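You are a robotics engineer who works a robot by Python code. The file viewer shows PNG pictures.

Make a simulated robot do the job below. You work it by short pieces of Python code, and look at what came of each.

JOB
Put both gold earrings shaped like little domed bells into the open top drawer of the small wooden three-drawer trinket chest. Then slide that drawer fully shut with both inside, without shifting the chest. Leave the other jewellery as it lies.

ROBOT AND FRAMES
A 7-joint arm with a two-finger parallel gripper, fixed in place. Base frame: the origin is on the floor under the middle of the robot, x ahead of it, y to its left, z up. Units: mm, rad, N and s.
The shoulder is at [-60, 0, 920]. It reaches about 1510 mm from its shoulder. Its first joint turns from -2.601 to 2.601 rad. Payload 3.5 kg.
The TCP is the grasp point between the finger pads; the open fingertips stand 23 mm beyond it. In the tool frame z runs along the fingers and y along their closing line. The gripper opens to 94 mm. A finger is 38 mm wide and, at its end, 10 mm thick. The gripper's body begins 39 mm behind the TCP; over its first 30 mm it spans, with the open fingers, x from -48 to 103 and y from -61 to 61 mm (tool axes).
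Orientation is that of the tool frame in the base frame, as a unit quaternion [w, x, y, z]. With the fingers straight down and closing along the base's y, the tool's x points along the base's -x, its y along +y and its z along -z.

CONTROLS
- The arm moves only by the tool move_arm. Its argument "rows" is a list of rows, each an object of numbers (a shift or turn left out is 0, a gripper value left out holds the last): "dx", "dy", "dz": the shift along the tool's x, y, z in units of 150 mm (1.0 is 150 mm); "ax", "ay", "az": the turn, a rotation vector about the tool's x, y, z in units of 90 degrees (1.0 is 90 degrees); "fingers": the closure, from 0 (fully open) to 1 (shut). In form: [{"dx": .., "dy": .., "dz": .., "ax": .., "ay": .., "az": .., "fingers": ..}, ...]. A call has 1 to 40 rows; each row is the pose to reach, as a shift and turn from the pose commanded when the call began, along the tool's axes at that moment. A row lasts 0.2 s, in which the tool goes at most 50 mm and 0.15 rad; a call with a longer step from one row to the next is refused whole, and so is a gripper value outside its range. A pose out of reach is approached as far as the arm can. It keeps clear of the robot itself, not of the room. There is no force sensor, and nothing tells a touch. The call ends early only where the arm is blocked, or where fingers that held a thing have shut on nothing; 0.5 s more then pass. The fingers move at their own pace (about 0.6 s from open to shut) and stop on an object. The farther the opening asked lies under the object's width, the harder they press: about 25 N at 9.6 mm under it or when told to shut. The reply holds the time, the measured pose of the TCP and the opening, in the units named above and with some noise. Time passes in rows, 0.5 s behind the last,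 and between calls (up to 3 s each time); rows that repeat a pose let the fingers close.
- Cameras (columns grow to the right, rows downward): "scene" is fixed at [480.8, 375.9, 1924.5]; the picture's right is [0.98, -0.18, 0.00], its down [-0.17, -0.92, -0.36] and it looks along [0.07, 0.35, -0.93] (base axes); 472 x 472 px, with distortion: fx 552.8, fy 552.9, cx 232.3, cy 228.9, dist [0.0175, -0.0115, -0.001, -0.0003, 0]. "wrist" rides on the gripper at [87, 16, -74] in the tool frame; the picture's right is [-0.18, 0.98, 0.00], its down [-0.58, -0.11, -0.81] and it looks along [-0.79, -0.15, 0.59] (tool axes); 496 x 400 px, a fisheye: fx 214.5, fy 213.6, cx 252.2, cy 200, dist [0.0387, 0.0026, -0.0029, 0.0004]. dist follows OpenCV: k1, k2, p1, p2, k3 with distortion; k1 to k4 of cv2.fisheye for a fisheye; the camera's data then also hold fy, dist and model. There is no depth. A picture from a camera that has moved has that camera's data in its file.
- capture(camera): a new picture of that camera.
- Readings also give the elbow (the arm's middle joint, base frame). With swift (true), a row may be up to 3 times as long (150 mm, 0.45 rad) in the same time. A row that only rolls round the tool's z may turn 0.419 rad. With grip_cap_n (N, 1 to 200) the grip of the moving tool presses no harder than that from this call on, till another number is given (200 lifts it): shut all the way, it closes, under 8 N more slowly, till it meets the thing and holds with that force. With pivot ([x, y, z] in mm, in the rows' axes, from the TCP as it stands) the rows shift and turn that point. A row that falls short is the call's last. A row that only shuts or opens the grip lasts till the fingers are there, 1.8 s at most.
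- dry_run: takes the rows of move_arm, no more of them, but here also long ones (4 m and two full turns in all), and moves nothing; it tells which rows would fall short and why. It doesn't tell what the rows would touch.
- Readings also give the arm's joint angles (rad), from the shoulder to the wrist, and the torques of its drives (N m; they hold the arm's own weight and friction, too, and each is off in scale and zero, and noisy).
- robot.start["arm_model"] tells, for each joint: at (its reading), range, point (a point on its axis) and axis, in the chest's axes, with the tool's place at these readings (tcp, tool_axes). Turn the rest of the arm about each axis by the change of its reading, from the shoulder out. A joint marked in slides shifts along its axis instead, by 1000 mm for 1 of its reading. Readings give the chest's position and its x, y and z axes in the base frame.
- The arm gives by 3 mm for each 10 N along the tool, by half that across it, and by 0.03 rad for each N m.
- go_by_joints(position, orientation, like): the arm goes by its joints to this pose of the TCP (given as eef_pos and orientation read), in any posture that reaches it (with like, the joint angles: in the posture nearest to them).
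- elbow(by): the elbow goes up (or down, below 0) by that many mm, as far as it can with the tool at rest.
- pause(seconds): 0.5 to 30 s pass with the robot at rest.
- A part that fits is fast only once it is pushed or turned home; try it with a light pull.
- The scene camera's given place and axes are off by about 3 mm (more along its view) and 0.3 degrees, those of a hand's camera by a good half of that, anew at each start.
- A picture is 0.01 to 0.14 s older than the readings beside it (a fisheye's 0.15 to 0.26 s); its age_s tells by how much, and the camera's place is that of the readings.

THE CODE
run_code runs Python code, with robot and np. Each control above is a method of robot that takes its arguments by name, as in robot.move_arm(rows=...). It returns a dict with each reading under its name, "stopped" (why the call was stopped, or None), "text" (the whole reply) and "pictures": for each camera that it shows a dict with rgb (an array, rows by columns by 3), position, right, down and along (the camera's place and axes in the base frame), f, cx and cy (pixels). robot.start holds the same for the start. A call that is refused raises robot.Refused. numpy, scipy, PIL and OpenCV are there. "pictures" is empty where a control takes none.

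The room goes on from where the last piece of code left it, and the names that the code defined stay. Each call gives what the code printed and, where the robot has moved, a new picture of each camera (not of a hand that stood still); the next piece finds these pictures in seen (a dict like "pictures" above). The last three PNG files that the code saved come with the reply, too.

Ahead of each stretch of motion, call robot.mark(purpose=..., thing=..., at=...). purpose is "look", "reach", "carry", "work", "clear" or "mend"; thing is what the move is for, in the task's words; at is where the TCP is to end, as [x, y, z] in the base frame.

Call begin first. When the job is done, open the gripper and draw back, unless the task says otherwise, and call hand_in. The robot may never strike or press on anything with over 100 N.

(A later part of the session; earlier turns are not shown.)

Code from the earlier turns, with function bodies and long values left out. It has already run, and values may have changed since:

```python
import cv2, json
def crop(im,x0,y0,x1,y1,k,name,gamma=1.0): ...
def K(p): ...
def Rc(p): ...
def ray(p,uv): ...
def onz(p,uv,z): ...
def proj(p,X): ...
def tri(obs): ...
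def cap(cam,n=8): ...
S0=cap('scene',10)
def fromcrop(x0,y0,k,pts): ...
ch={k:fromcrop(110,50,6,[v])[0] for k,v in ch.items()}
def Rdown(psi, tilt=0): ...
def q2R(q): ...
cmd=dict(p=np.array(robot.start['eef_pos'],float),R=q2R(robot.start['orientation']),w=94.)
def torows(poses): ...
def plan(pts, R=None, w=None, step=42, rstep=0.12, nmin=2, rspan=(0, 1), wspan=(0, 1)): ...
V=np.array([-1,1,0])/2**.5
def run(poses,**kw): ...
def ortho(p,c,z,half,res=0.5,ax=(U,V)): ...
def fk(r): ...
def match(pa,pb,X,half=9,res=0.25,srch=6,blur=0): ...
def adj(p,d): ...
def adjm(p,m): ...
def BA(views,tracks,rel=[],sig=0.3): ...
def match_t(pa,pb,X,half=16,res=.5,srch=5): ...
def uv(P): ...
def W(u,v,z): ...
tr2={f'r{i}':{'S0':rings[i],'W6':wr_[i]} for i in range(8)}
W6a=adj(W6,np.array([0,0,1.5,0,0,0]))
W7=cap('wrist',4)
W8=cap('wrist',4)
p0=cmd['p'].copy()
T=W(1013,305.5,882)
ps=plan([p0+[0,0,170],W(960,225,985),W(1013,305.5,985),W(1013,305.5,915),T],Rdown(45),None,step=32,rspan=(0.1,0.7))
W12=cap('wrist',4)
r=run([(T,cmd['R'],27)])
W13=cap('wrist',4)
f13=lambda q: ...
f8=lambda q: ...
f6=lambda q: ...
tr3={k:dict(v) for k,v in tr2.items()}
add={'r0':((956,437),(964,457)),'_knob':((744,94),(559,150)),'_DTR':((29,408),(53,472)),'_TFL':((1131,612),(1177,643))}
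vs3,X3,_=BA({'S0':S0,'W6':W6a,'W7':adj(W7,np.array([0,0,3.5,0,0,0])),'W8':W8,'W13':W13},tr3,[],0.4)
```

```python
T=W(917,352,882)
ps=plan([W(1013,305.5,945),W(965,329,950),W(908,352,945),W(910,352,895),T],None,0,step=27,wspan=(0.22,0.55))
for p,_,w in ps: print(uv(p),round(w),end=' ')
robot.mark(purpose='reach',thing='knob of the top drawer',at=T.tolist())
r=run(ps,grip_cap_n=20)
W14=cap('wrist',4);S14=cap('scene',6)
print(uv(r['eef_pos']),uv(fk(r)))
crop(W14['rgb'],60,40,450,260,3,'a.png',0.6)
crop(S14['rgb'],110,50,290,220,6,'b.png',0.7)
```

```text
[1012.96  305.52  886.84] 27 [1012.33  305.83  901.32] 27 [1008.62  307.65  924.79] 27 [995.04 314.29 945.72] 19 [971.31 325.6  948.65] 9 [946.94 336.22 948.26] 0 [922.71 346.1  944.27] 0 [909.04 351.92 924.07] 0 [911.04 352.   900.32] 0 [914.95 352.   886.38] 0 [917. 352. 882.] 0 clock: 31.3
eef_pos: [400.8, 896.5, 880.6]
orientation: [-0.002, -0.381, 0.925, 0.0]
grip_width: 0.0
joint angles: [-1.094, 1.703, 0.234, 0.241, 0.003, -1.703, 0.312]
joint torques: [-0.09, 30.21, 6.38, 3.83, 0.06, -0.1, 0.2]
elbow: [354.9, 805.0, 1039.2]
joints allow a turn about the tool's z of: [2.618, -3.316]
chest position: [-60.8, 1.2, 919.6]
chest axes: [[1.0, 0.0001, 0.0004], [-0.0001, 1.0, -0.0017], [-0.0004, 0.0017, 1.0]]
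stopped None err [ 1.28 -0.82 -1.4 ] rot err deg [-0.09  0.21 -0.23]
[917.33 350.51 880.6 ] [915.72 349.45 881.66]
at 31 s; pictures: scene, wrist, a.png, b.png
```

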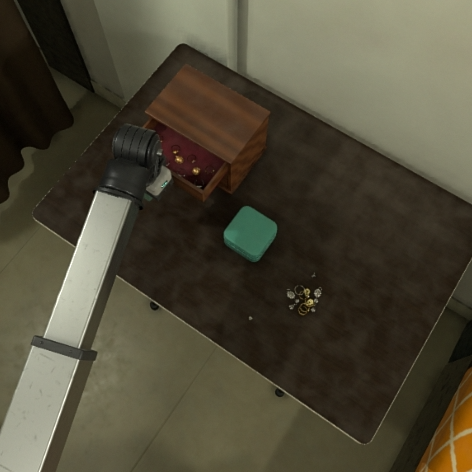

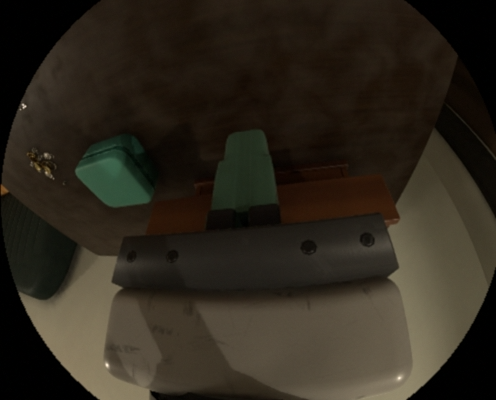

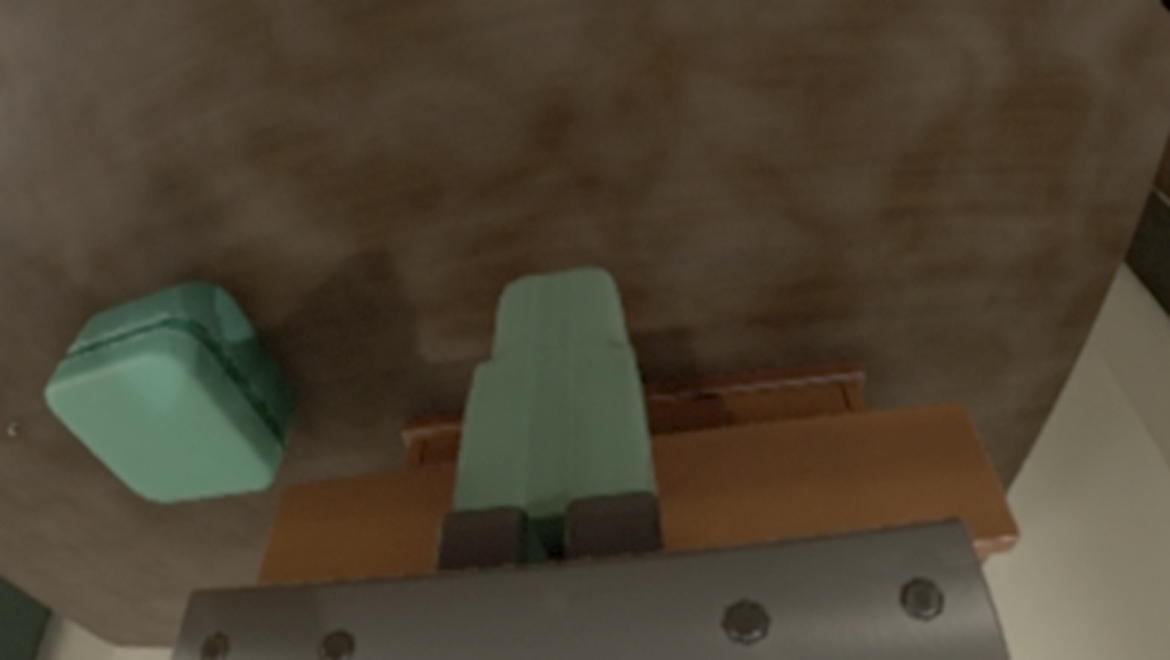

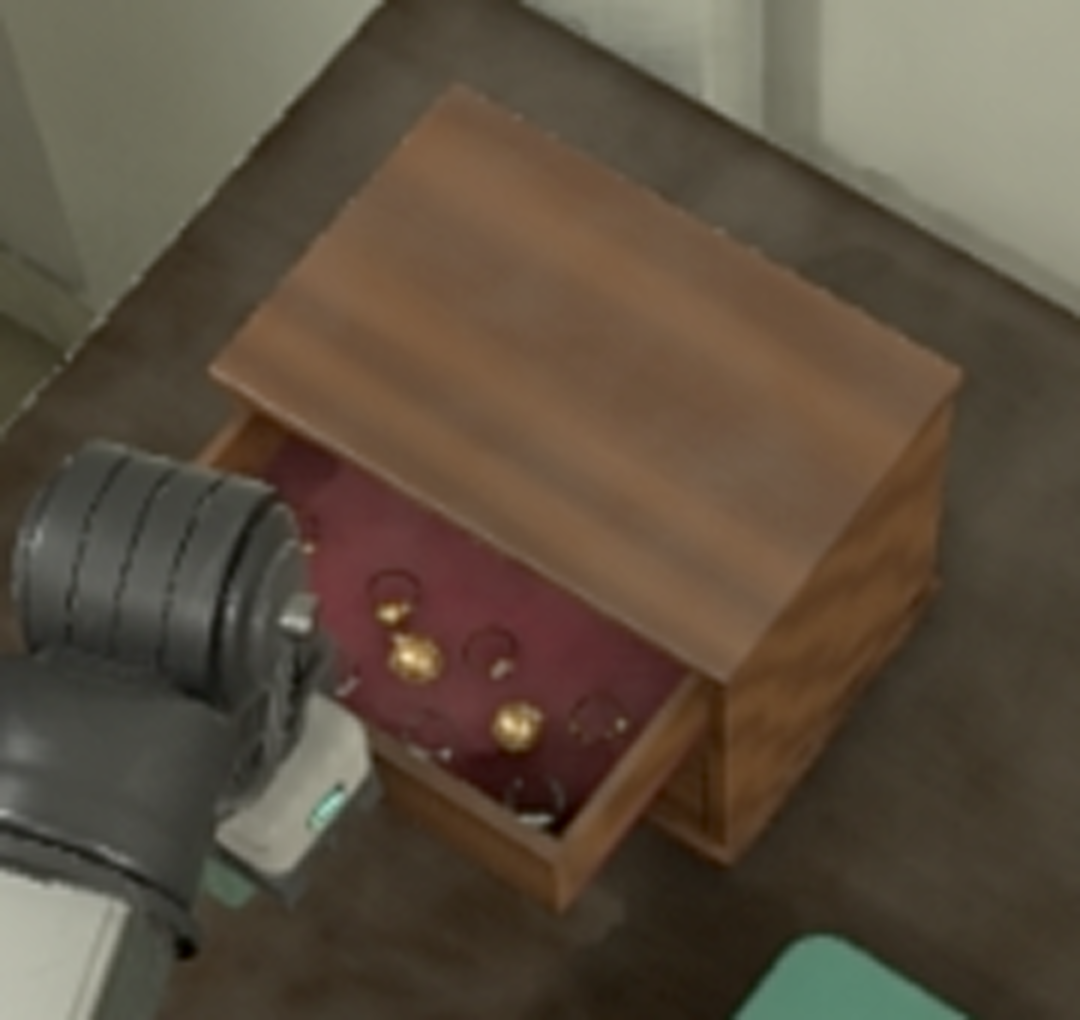

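```python
def shift(Sa,Sb,box):
    x0,y0,x1,y1=box
    a=Sa['rgbf'][y0:y1,x0:x1];b=Sb['rgbf'][y0:y1,x0:x1]
    f=lambda a:(a[...,0]-a[...,2]*.7).astype(np.float32)
    cc,M=cv2.findTransformECC(f(a),f(b),np.eye(2,3,dtype=np.float32),cv2.MOTION_TRANSLATION,(3,100,1e-5),None,3)
    return M[:,2]*2.2,round(cc,3)
T=W(942,352,882)
robot.mark(purpose='work',thing='top drawer',at=W(1018,352,882).tolist())
r=run(plan([T],step=7))
W15=cap('wrist',4);S15=cap('scene',6)
print(uv(r['eef_pos']),uv(fk(r)),shift(S0,S15,(170,55,205,85)),shift(S0,S15,(250,98,282,130)))
crop(W15['rgb'],60,40,450,260,3,'a.png',0.6)
crop(S15['rgb'],110,50,290,220,6,'b.png',0.7)
```

```text
clock: 32.6
eef_pos: [419.1, 913.1, 882.5]
orientation: [-0.002, -0.381, 0.925, 0.0]
grip_width: 0.0
joint angles: [-1.086, 1.702, 0.246, 0.253, 0.003, -1.702, 0.304]
joint torques: [0.08, 30.42, 6.88, 4.01, -0.01, -0.11, 0.16]
elbow: [372.1, 823.9, 1038.3]
joints allow a turn about the tool's z of: [2.618, -3.316]
chest position: [-60.8, 1.2, 919.6]
chest axes: [[1.0, 0.0, 0.0004], [0.0, 1.0, -0.0017], [-0.0004, 0.0017, 1.0]]
stopped None err [ 1.91 -1.9   0.5 ] rot err deg [-0.09  0.21 -0.23]
[942.01 349.31 882.5 ] [941.02 348.77 883.78] (array([0.12, 0.12], dtype=float32), 0.999) (array([1.1 , 0.49], dtype=float32), 0.984)
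at 33 s; pictures: scene, wrist, a.png, b.png
```

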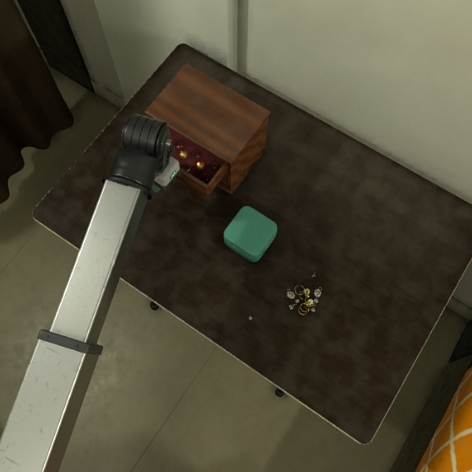

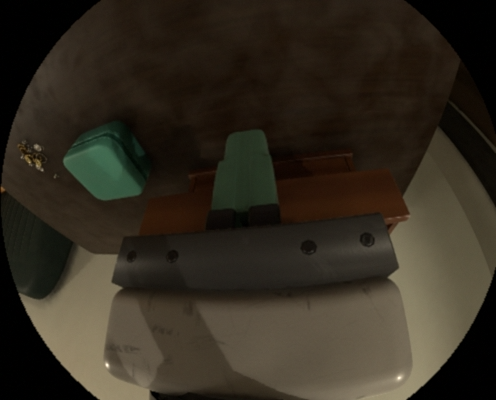

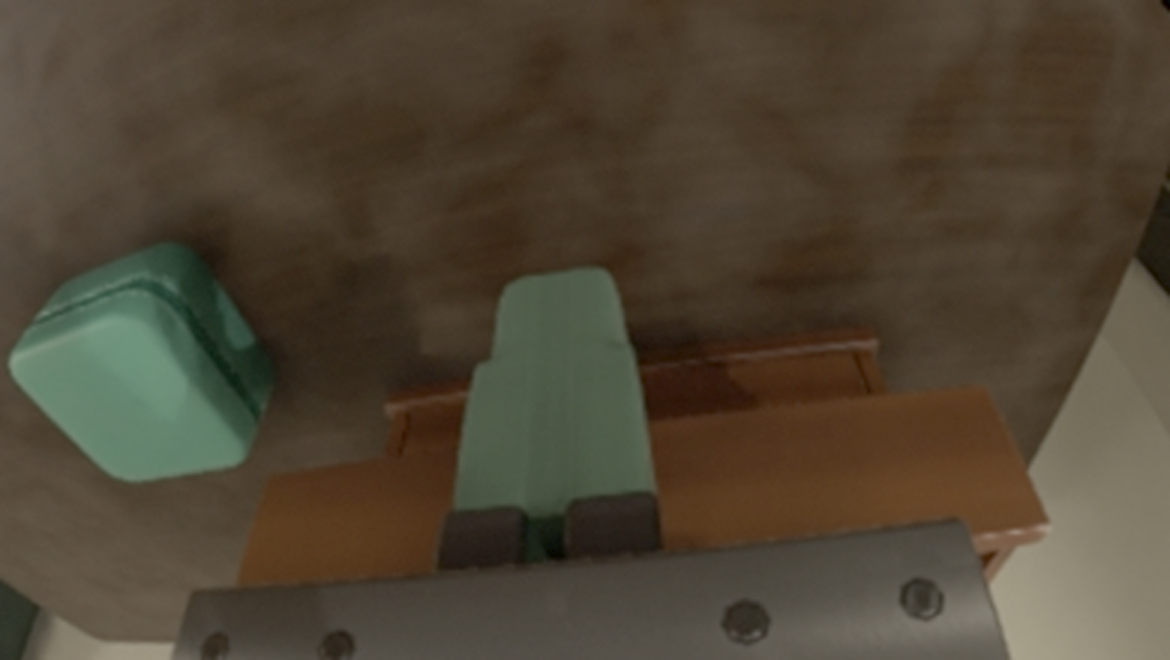

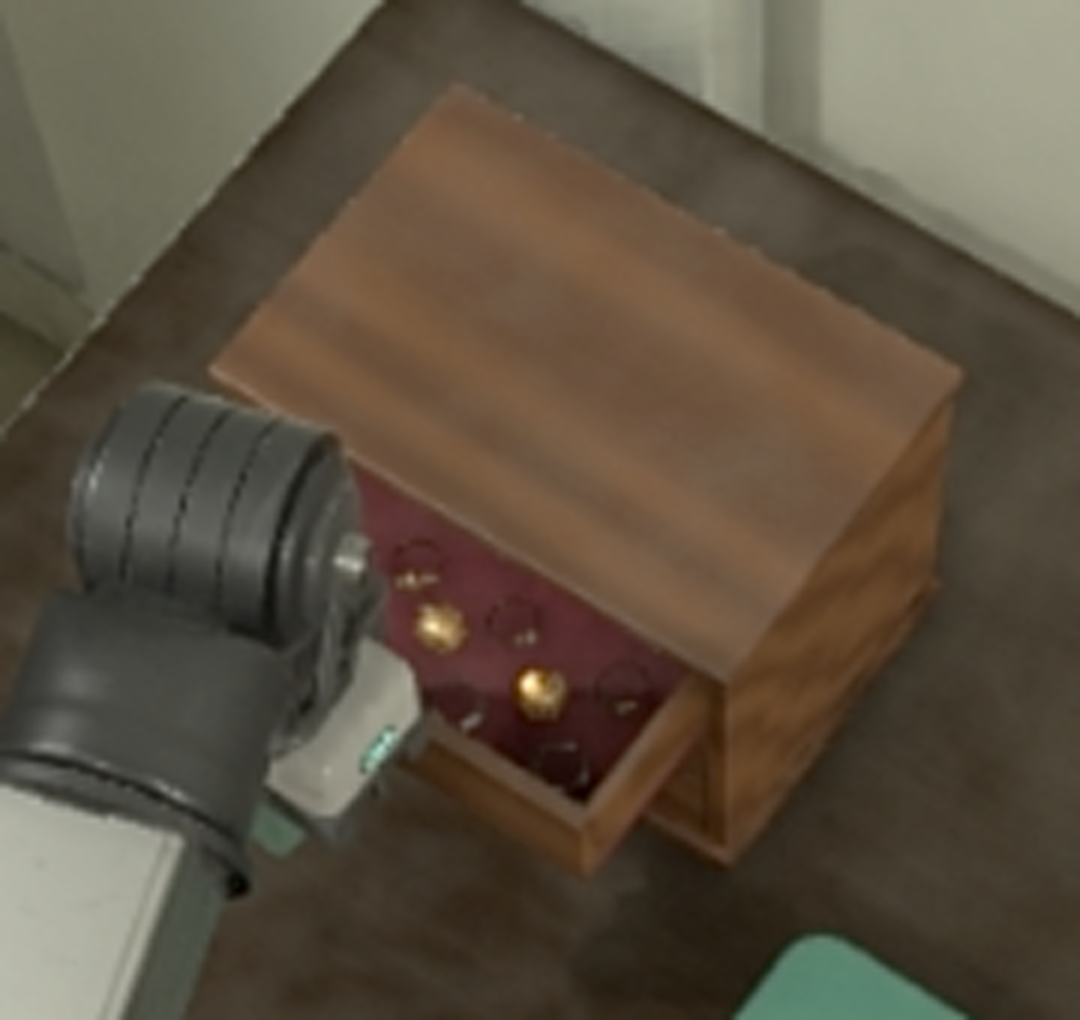

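```python
b1=uv(onz(S0,fromcrop(110,50,6,[(415,660),(517,727),(560,911)]),858)); b2=uv(onz(S0,fromcrop(110,50,6,[(440,628),(542,694),(585,878)]),858)); print(b2-b1)
T=W(1012,352,882)
robot.mark(purpose='work',thing='top drawer',at=W(1018,352,882).tolist())
r=run(plan([T],step=8))
W16=cap('wrist',8);S16=cap('scene',8)
print(uv(r['eef_pos']),uv(fk(r)),shift(S15,S16,(170,55,205,80)),shift(S15,S16,(250,98,282,130)),W16['age_s'])
crop(W16['rgb'],100,80,450,260,4,'a.png',0.6)
crop(S16['rgb'],195,150,255,205,18,'b.png',0.55)
crop(W16['rgb'],330,100,440,240,8,'c.png',0.55)
```

```text
[[15.65  0.27  0.  ]
 [15.85  0.32  0.  ]
 [15.32  0.11  0.  ]]
clock: 35.4
eef_pos: [469.3, 964.7, 880.6]
orientation: [-0.002, -0.381, 0.925, 0.0]
grip_width: 0.0
joint angles: [-1.068, 1.693, 0.281, 0.286, 0.003, -1.693, 0.286]
joint torques: [-0.69, 31.41, 6.26, 2.88, 0.18, 0.05, 0.23]
elbow: [423.0, 877.8, 1043.3]
joints allow a turn about the tool's z of: [2.618, -3.142]
chest position: [-60.7, 1.3, 919.6]
chest axes: [[1.0, 0.0, 0.0004], [0.0, 1.0, -0.0018], [-0.0004, 0.0018, 1.0]]
stopped None err [ 2.61  0.21 -1.4 ] rot err deg [-0.09  0.21 -0.23]
[1013.99  350.3   880.6 ] [1012.45  350.17  882.67] (array([-0.16, -0.03], dtype=float32), 0.999) (array([ 0.28, -0.23], dtype=float32), 0.996) 0.236
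at 35 s; pictures: scene, wrist, a.png, b.png, c.png
```

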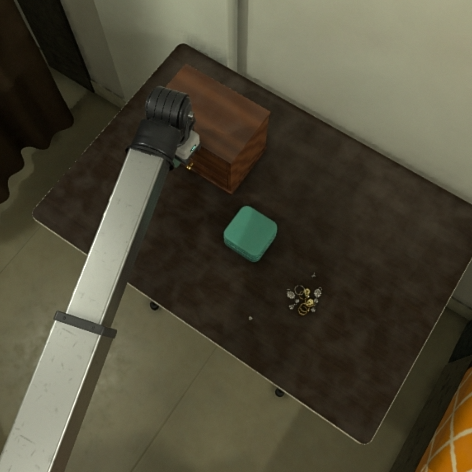

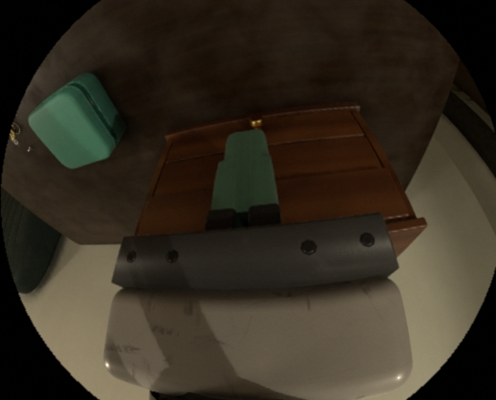

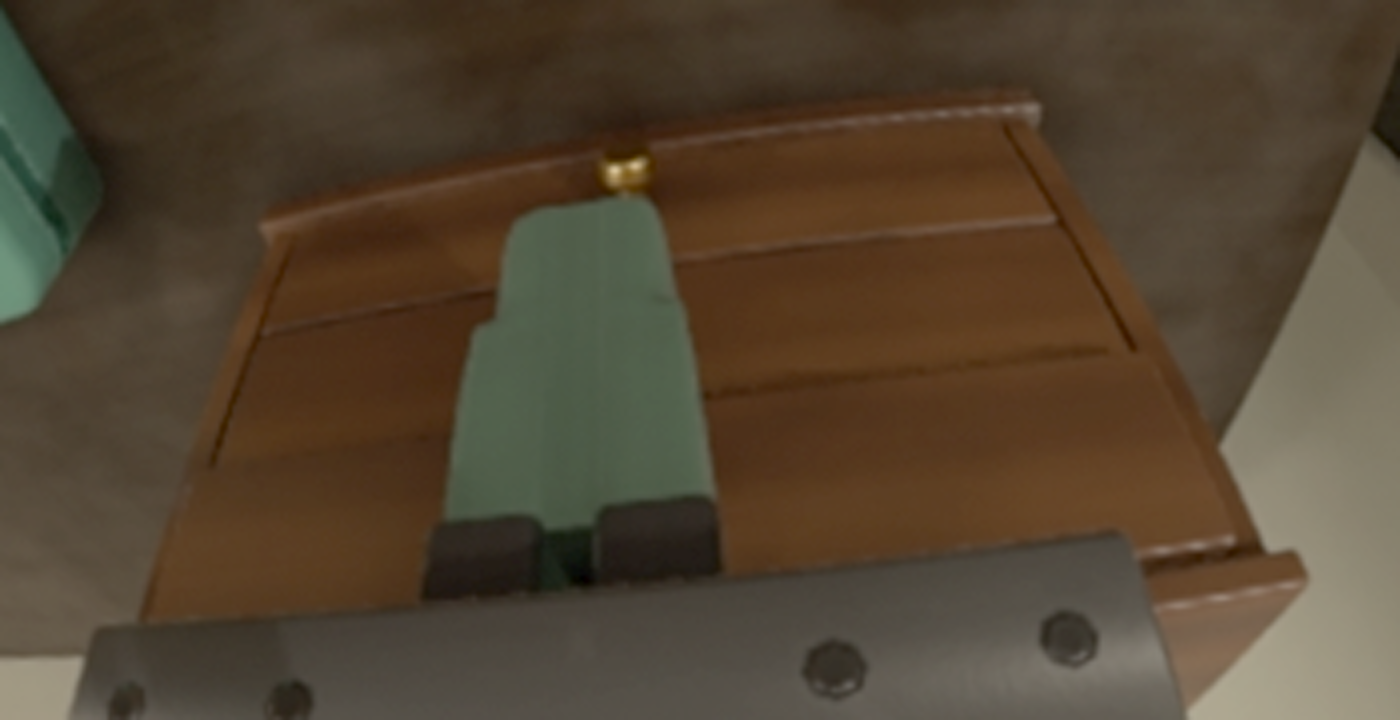

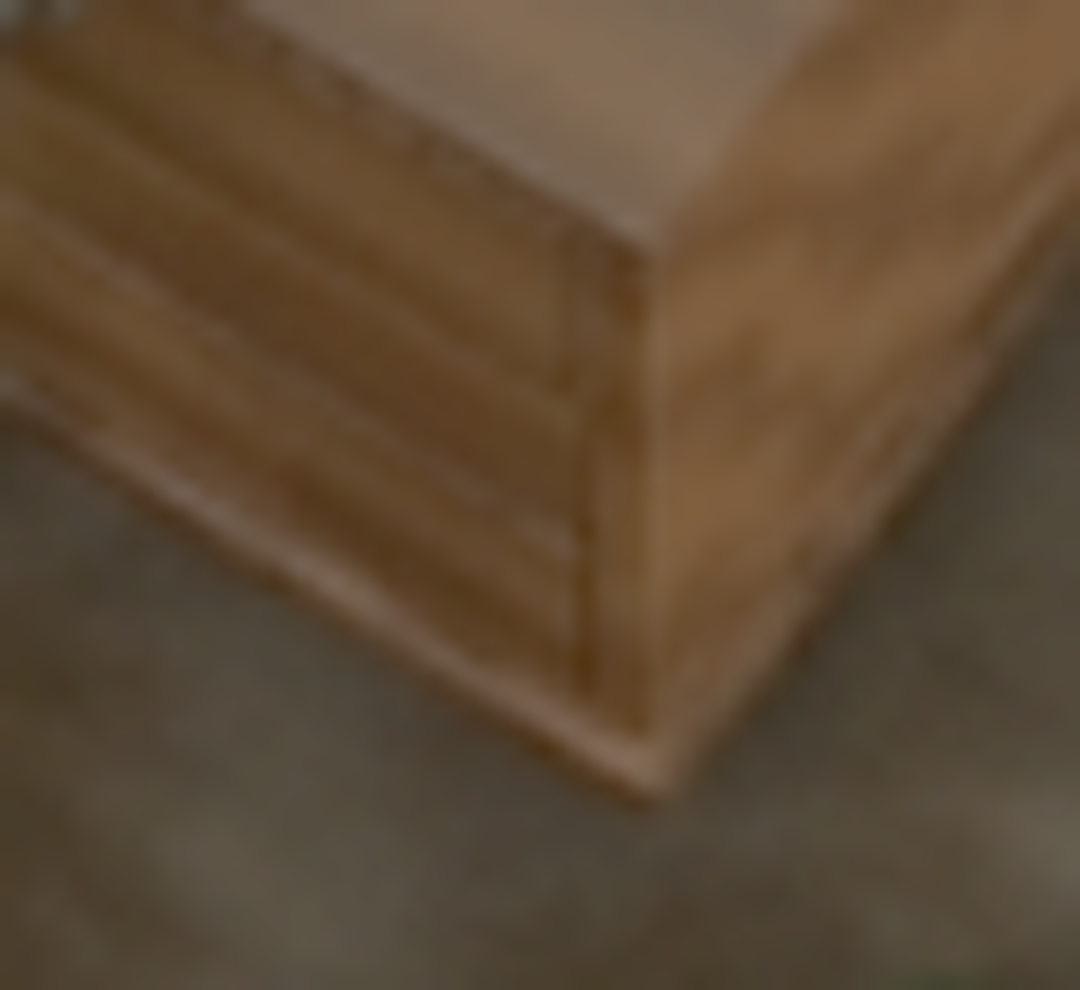

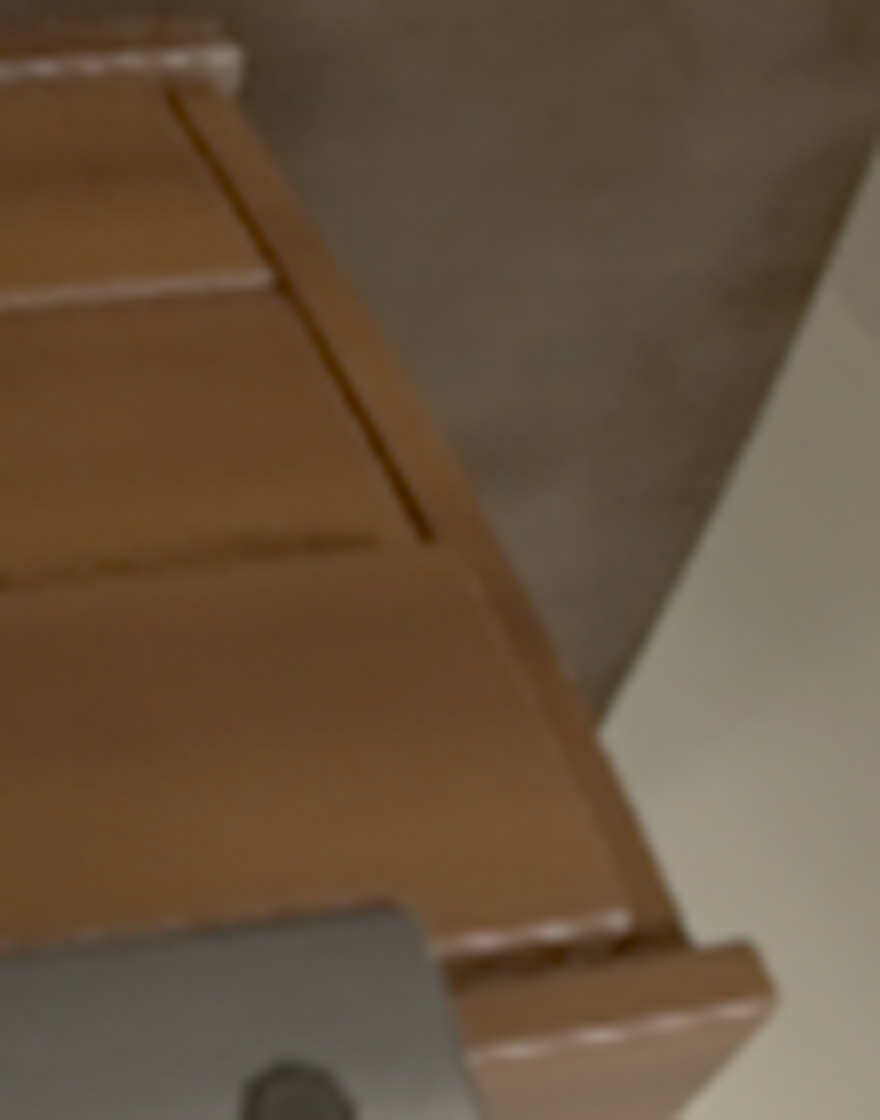

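```python
def onv(p,px,v):
    d=np.atleast_2d(ray(p,px));o=p['position']; return uv(o+d*((v-o@V)/(d@V))[:,None])
fc=lambda q: fromcrop(330,100,8,q); fa=lambda q: fromcrop(100,80,4,q)
print('gap L lower',onv(W16,fc([(172,97),(280,282),(355,410),(428,538)]),450.9))
print('top drawer L',onv(W16,fc([(465,565),(550,735),(632,915)]),450.3))
print('gap R lower',onv(W16,fa([(290,252),(260,335),(214,462)]),250.4))
print('top corner',uv(onz(W16,fc([(778,997)]),901)))
print('lower knob',onv(W16,fa([(627,172)]),350.4))
# scene: gap of lower drawers and the top drawer's edge
fb=lambda q: fromcrop(195,150,18,q)
print(onv(vs3['S0'],fb([(585,525),(584,680)]),250.4),onv(vs3['S0'],fb([(567,260),(567,380)]),251))
for z in (800,802,804): print(z,uv(onz(W16,fa([(270,333),(490,294),(690,262),(1050,218)]),z)))
print('plinth',uv(onz(W16,fa([(262,228),(500,172),(800,125),(1040,103)]),752)))
crop(W16['rgb'],125,120,215,245,9,'c.png',0.55)
```

```text
gap L lower [[1052.02  450.9   758.87]
 [1053.13  450.9   798.85]
 [1052.65  450.9   822.33]
 [1051.78  450.9   842.74]]
top drawer L [[1047.2   450.3   850.75]
 [1046.97  450.3   871.79]
 [1046.67  450.3   891.11]]
gap R lower [[1054.04  250.4   764.74]
 [1054.89  250.4   798.28]
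 [1054.38  250.4   840.64]]
top corner [1046.42  461.09  901.  ]
lower knob [[1038.89  350.4   780.85]]
[[1052.44  250.4   810.74]
 [1051.35  250.4   767.85]] [[1051.03  251.    882.44]
 [1050.34  251.    852.78]]
800 [[1053.5   254.74  800.  ]
 [1054.01  314.47  800.  ]
 [1053.36  362.17  800.  ]
 [1051.17  447.58  800.  ]]
802 [[1051.86  256.2   802.  ]
 [1052.37  315.15  802.  ]
 [1051.72  362.23  802.  ]
 [1049.56  446.54  802.  ]]
804 [[1050.23  257.66  804.  ]
 [1050.73  315.84  804.  ]
 [1050.09  362.3   804.  ]
 [1047.95  445.49  804.  ]]
plinth [[1051.66  238.03  752.  ]
 [1050.46  313.47  752.  ]
 [1049.77  395.59  752.  ]
 [1048.74  463.19  752.  ]]
at 35 s; pictures: c.png
```

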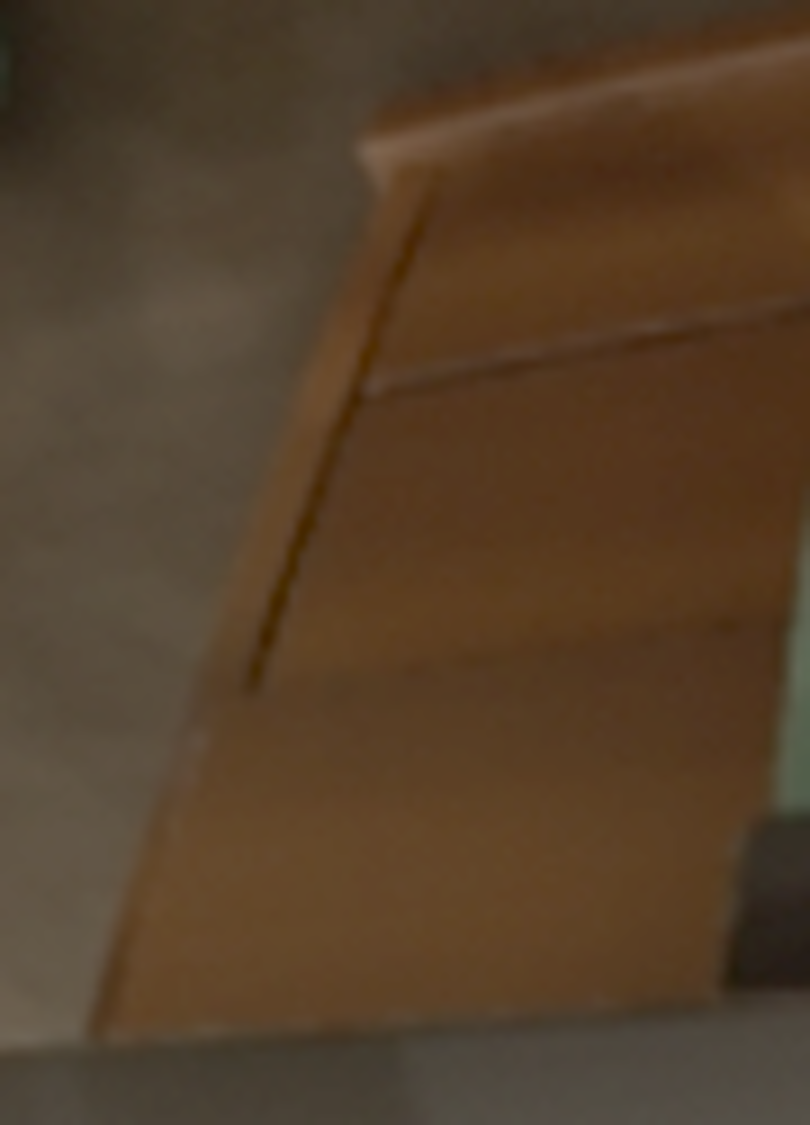

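```python
robot.mark(purpose='work',thing='top drawer',at=W(1016.8,352,882).tolist())
r=run([(W(1012+d,352,882),cmd['R'],0) for d in (2,3.6,4.5,4.8)])
W17=cap('wrist',8);S17=cap('scene',8)
print(uv(r['eef_pos']),uv(fk(r)),shift(S16,S17,(170,55,205,80)),shift(S16,S17,(250,98,282,130)),W17['age_s'])
crop(W17['rgb'],100,80,450,260,4,'a.png',0.6)
crop(S17['rgb'],195,150,255,205,18,'b.png',0.55)
crop(W17['rgb'],330,100,440,240,8,'c.png',0.55)
```

```text
clock: 36.2
eef_pos: [472.0, 968.1, 881.7]
orientation: [-0.002, -0.381, 0.925, 0.0]
grip_width: 0.0
joint angles: [-1.066, 1.693, 0.283, 0.288, 0.003, -1.691, 0.284]
joint torques: [0.24, 32.03, 6.14, 2.91, 0.15, -0.31, 0.08]
elbow: [424.6, 878.9, 1043.1]
joints allow a turn about the tool's z of: [2.618, -3.142]
chest position: [-60.7, 1.3, 919.6]
chest axes: [[1.0, 0.0, 0.0004], [0.0, 1.0, -0.0018], [-0.0004, 0.0018, 1.0]]
stopped None err [ 1.92  0.21 -0.3 ] rot err deg [-0.09  0.21 -0.23]
[1018.3  350.8  881.7] [1017.21  349.25  883.16] (array([-0.03,  0.04], dtype=float32), 1.0) (array([ 0.18, -0.08], dtype=float32), 0.999) 0.253
at 36 s; pictures: scene, wrist, a.png, b.png, c.png
```

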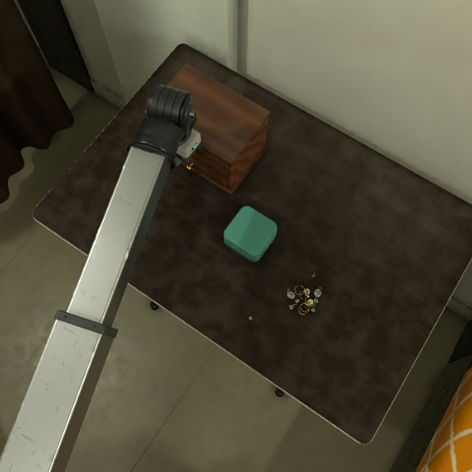

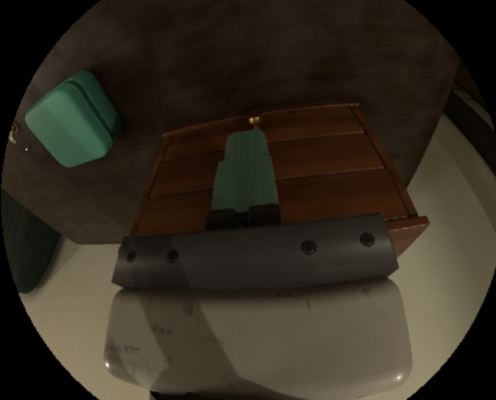

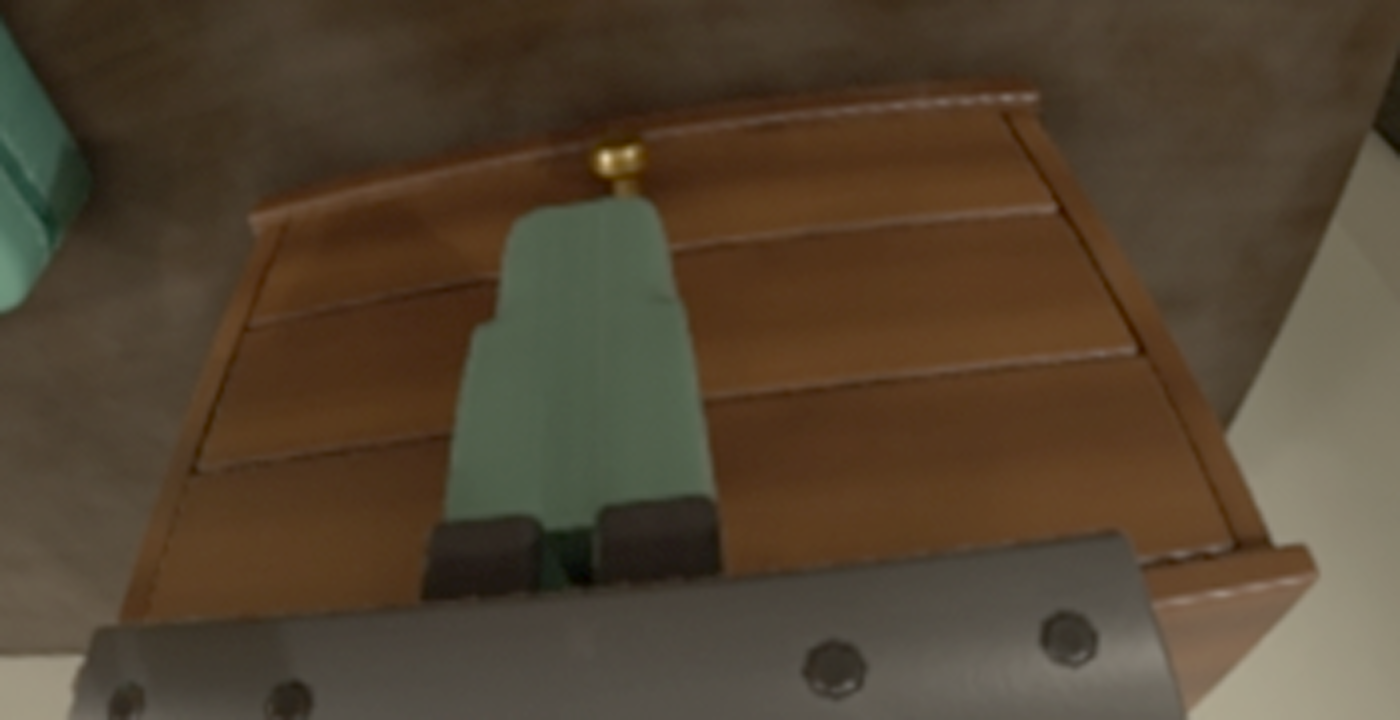

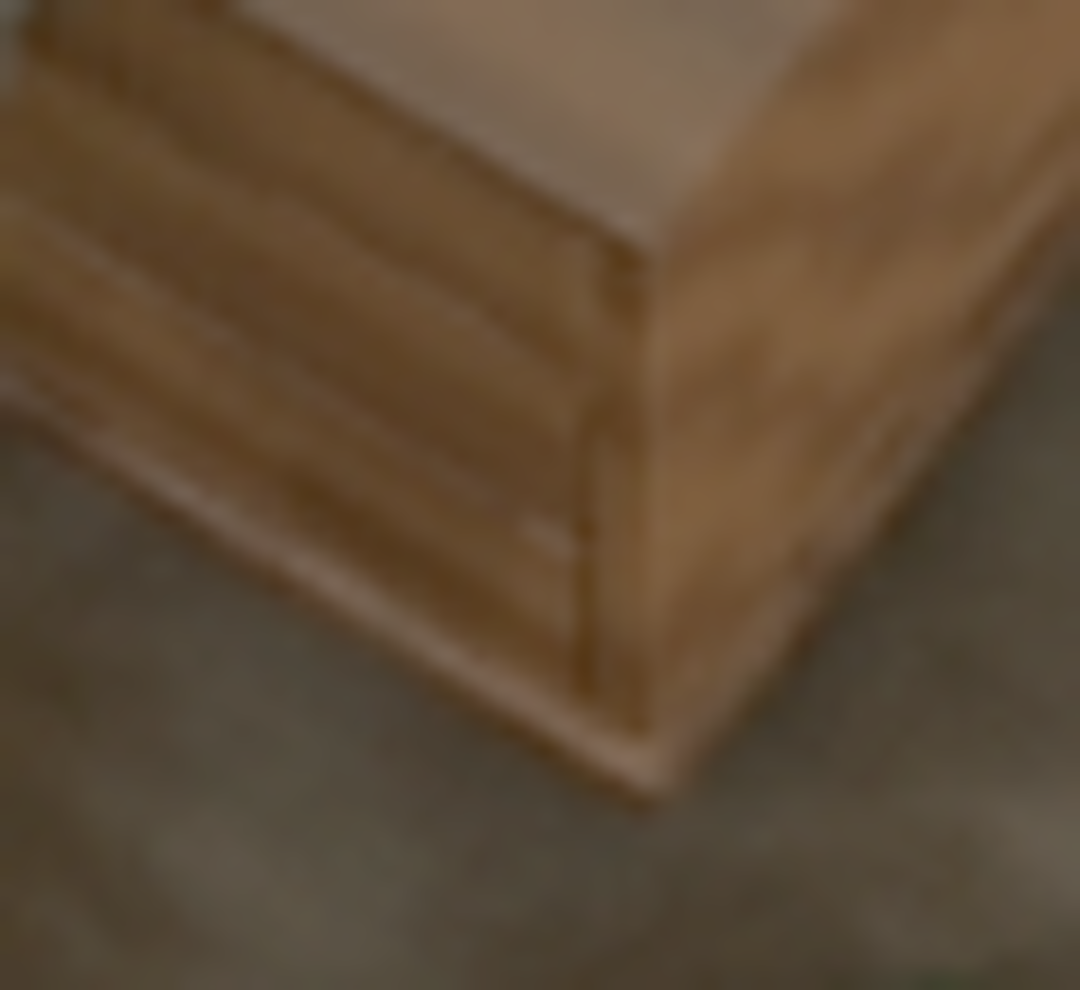

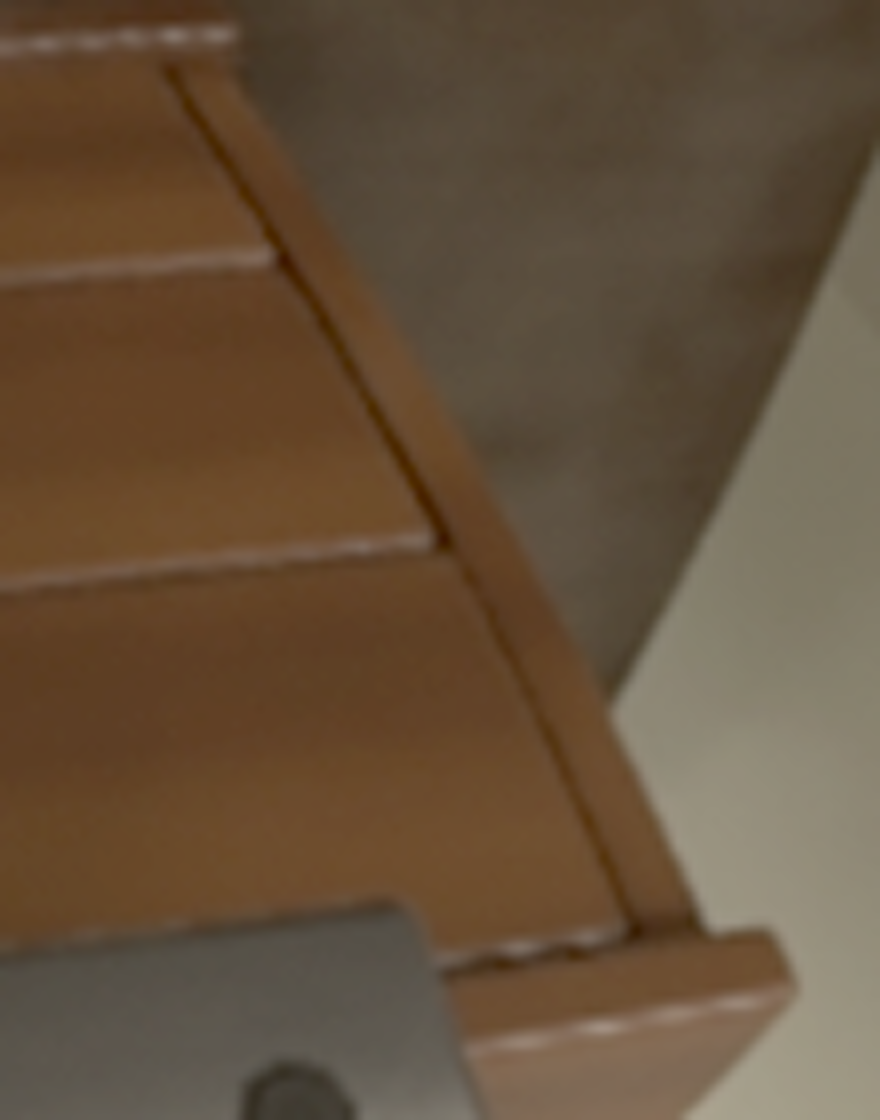

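```python
robot.mark(purpose='work',thing='top drawer',at=W(1017.7,352,882).tolist())
r=run([(W(1016.8+d,352,882),cmd['R'],0) for d in (0.7,0.9)])
W18=cap('wrist',8);S18=cap('scene',8)
print(uv(r['eef_pos']),uv(fk(r)),shift(S17,S18,(170,55,205,80)),shift(S17,S18,(250,98,282,130)),W18['age_s'])
crop(W18['rgb'],100,80,450,260,4,'a.png',0.6)
crop(S18['rgb'],195,150,255,205,18,'b.png',0.55)
crop(W18['rgb'],330,100,440,240,8,'c.png',0.55)
```

```text
clock: 36.7
eef_pos: [472.1, 968.2, 881.7]
orientation: [-0.002, -0.381, 0.925, 0.0]
grip_width: 0.0
joint angles: [-1.066, 1.693, 0.283, 0.288, 0.003, -1.693, 0.284]
joint torques: [1.88, 33.39, 9.65, 4.1, -0.03, 0.2, 0.23]
elbow: [424.6, 878.9, 1043.1]
joints allow a turn about the tool's z of: [2.618, -3.142]
chest position: [-60.8, 1.3, 919.6]
chest axes: [[1.0, 0.0, 0.0004], [0.0, 1.0, -0.0018], [-0.0004, 0.0018, 1.0]]
stopped None err [ 1.38 -0.32 -0.3 ] rot err deg [-0.09  0.21 -0.23]
[1018.45  350.8   881.7 ] [1016.8   349.23  883.16] (array([-0.06,  0.05], dtype=float32), 1.0) (array([ 0.03, -0.05], dtype=float32), 1.0) 0.252
at 37 s; pictures: scene, wrist, a.png, b.png, c.png
```

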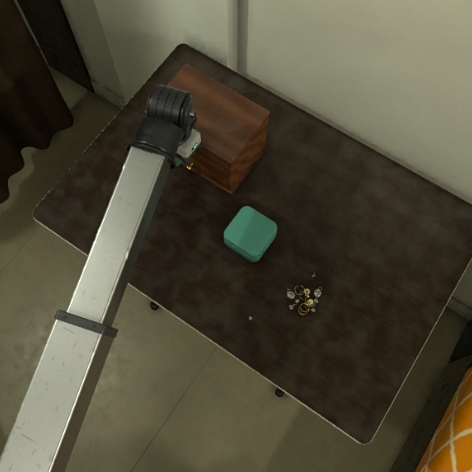

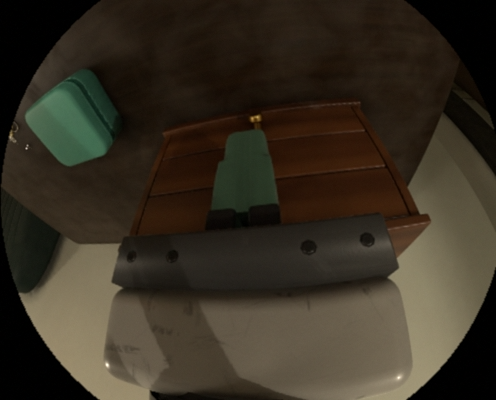

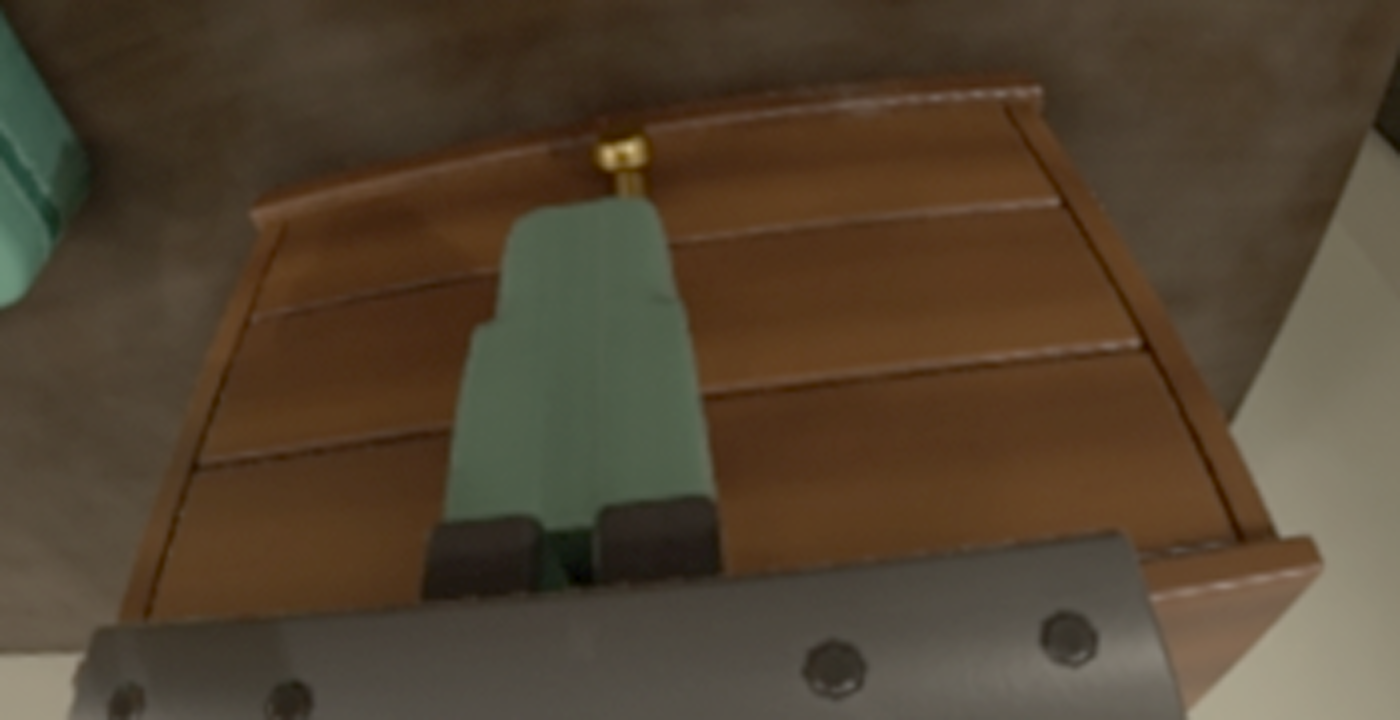

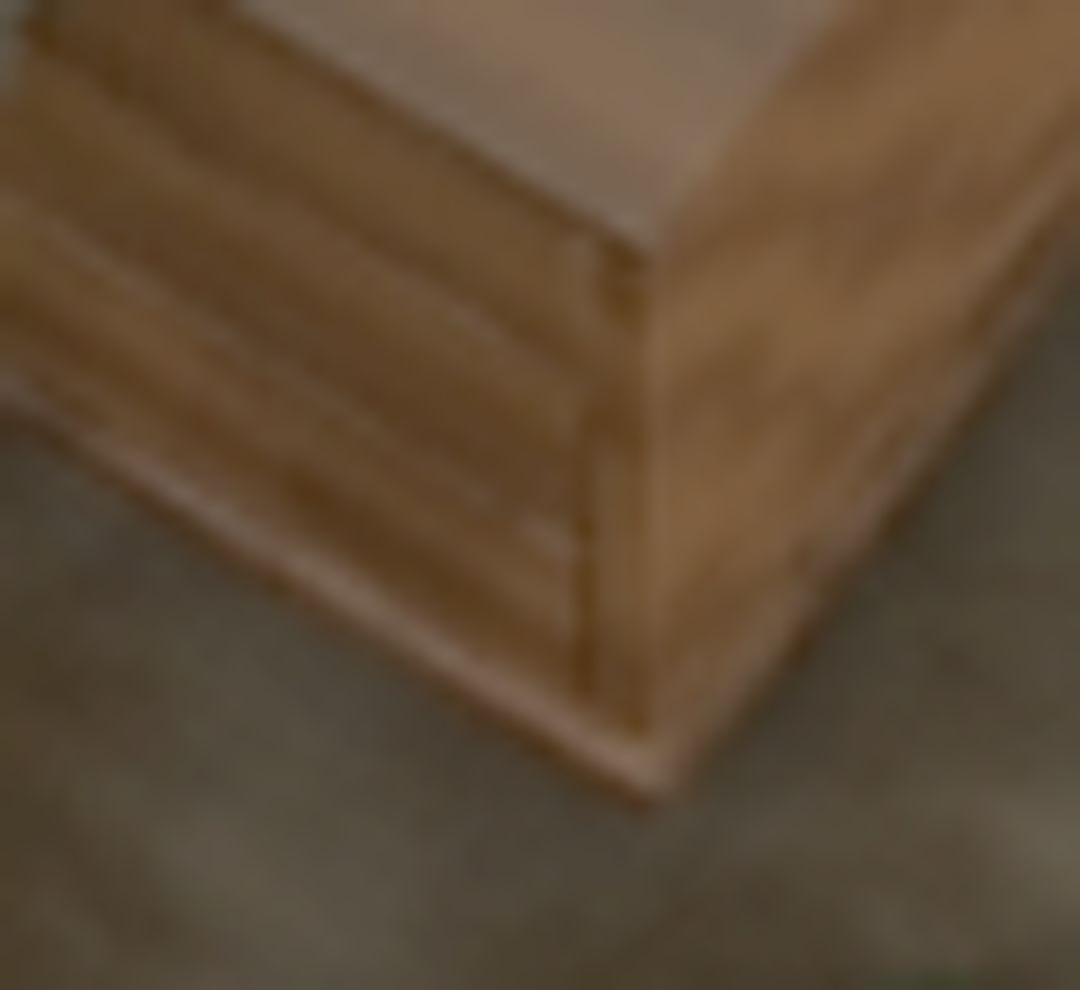

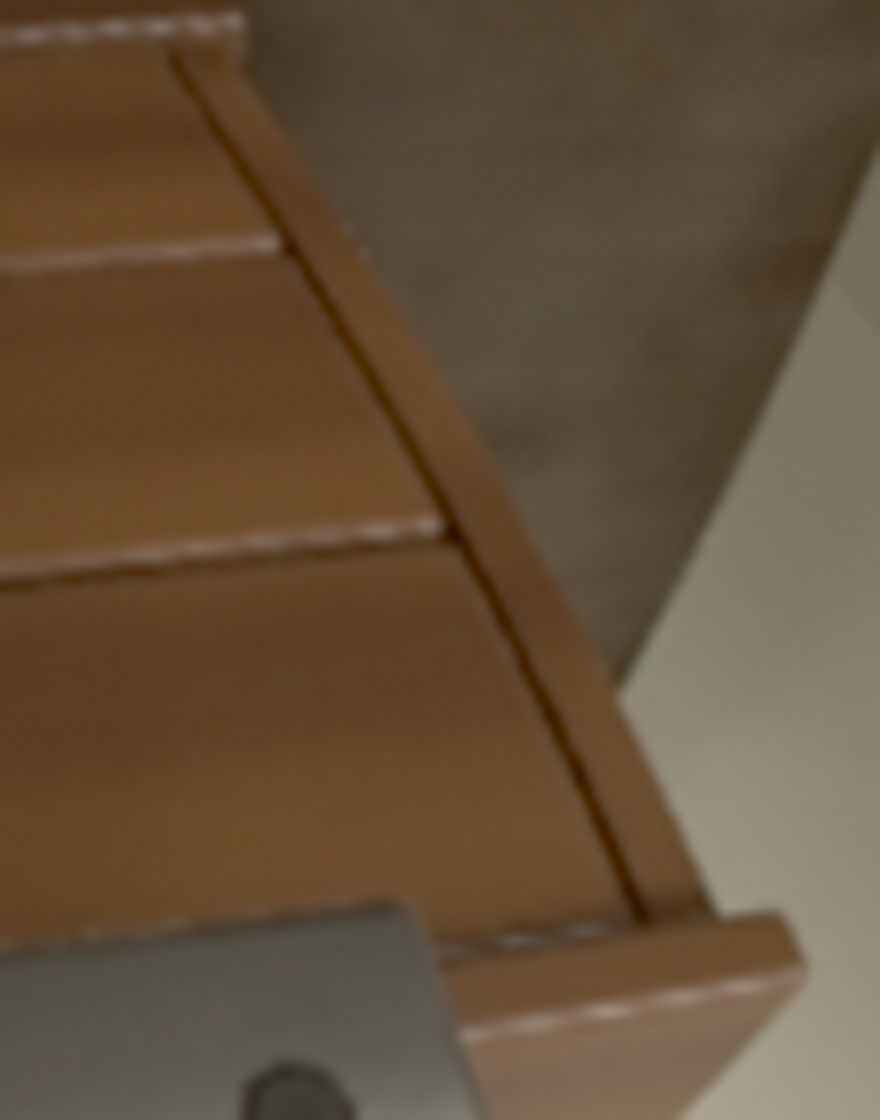

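```python
T=W(870,352,950)
robot.mark(purpose='clear',thing='top drawer',at=T.tolist())
r=run(plan([W(940,352,884),T],None,94,step=35,wspan=(0.2,0.85)))
W19=cap('wrist',4);S19=cap('scene',10)
print(shift(S0,S19,(170,55,205,80)),shift(S0,S19,(250,98,282,130)))
crop(W19['rgb'],100,80,450,260,4,'a.png',0.6)
crop(np.hstack([S0['rgb'][50:345,110:380],S19['rgb'][50:345,110:380]]),0,0,540,295,3,'b.png',0.7)
```

```text
clock: 38.7
eef_pos: [369.0, 862.1, 945.9]
orientation: [0.0, -0.382, 0.924, -0.002]
grip_width: 93.8
joint angles: [-1.108, 1.777, 0.218, 0.223, 0.0, -1.775, 0.325]
joint torques: [0.45, 28.14, 11.76, 4.5, 0.0, -0.25, 0.21]
elbow: [326.2, 773.0, 1098.7]
joints allow a turn about the tool's z of: [2.618, -3.316]
chest position: [-60.8, 1.1, 919.6]
chest axes: [[1.0, 0.0, 0.0004], [0.0, 1.0, -0.0016], [-0.0004, 0.0016, 1.0]]
stopped None err [ 2.72 -1.98 -4.1 ] rot err deg [-0.21 -0.09 -0.08]
(array([0.22, 0.  ], dtype=float32), 0.998) (array([1.21, 0.49], dtype=float32), 0.981)
at 39 s; pictures: scene, wrist, a.png, b.png
```

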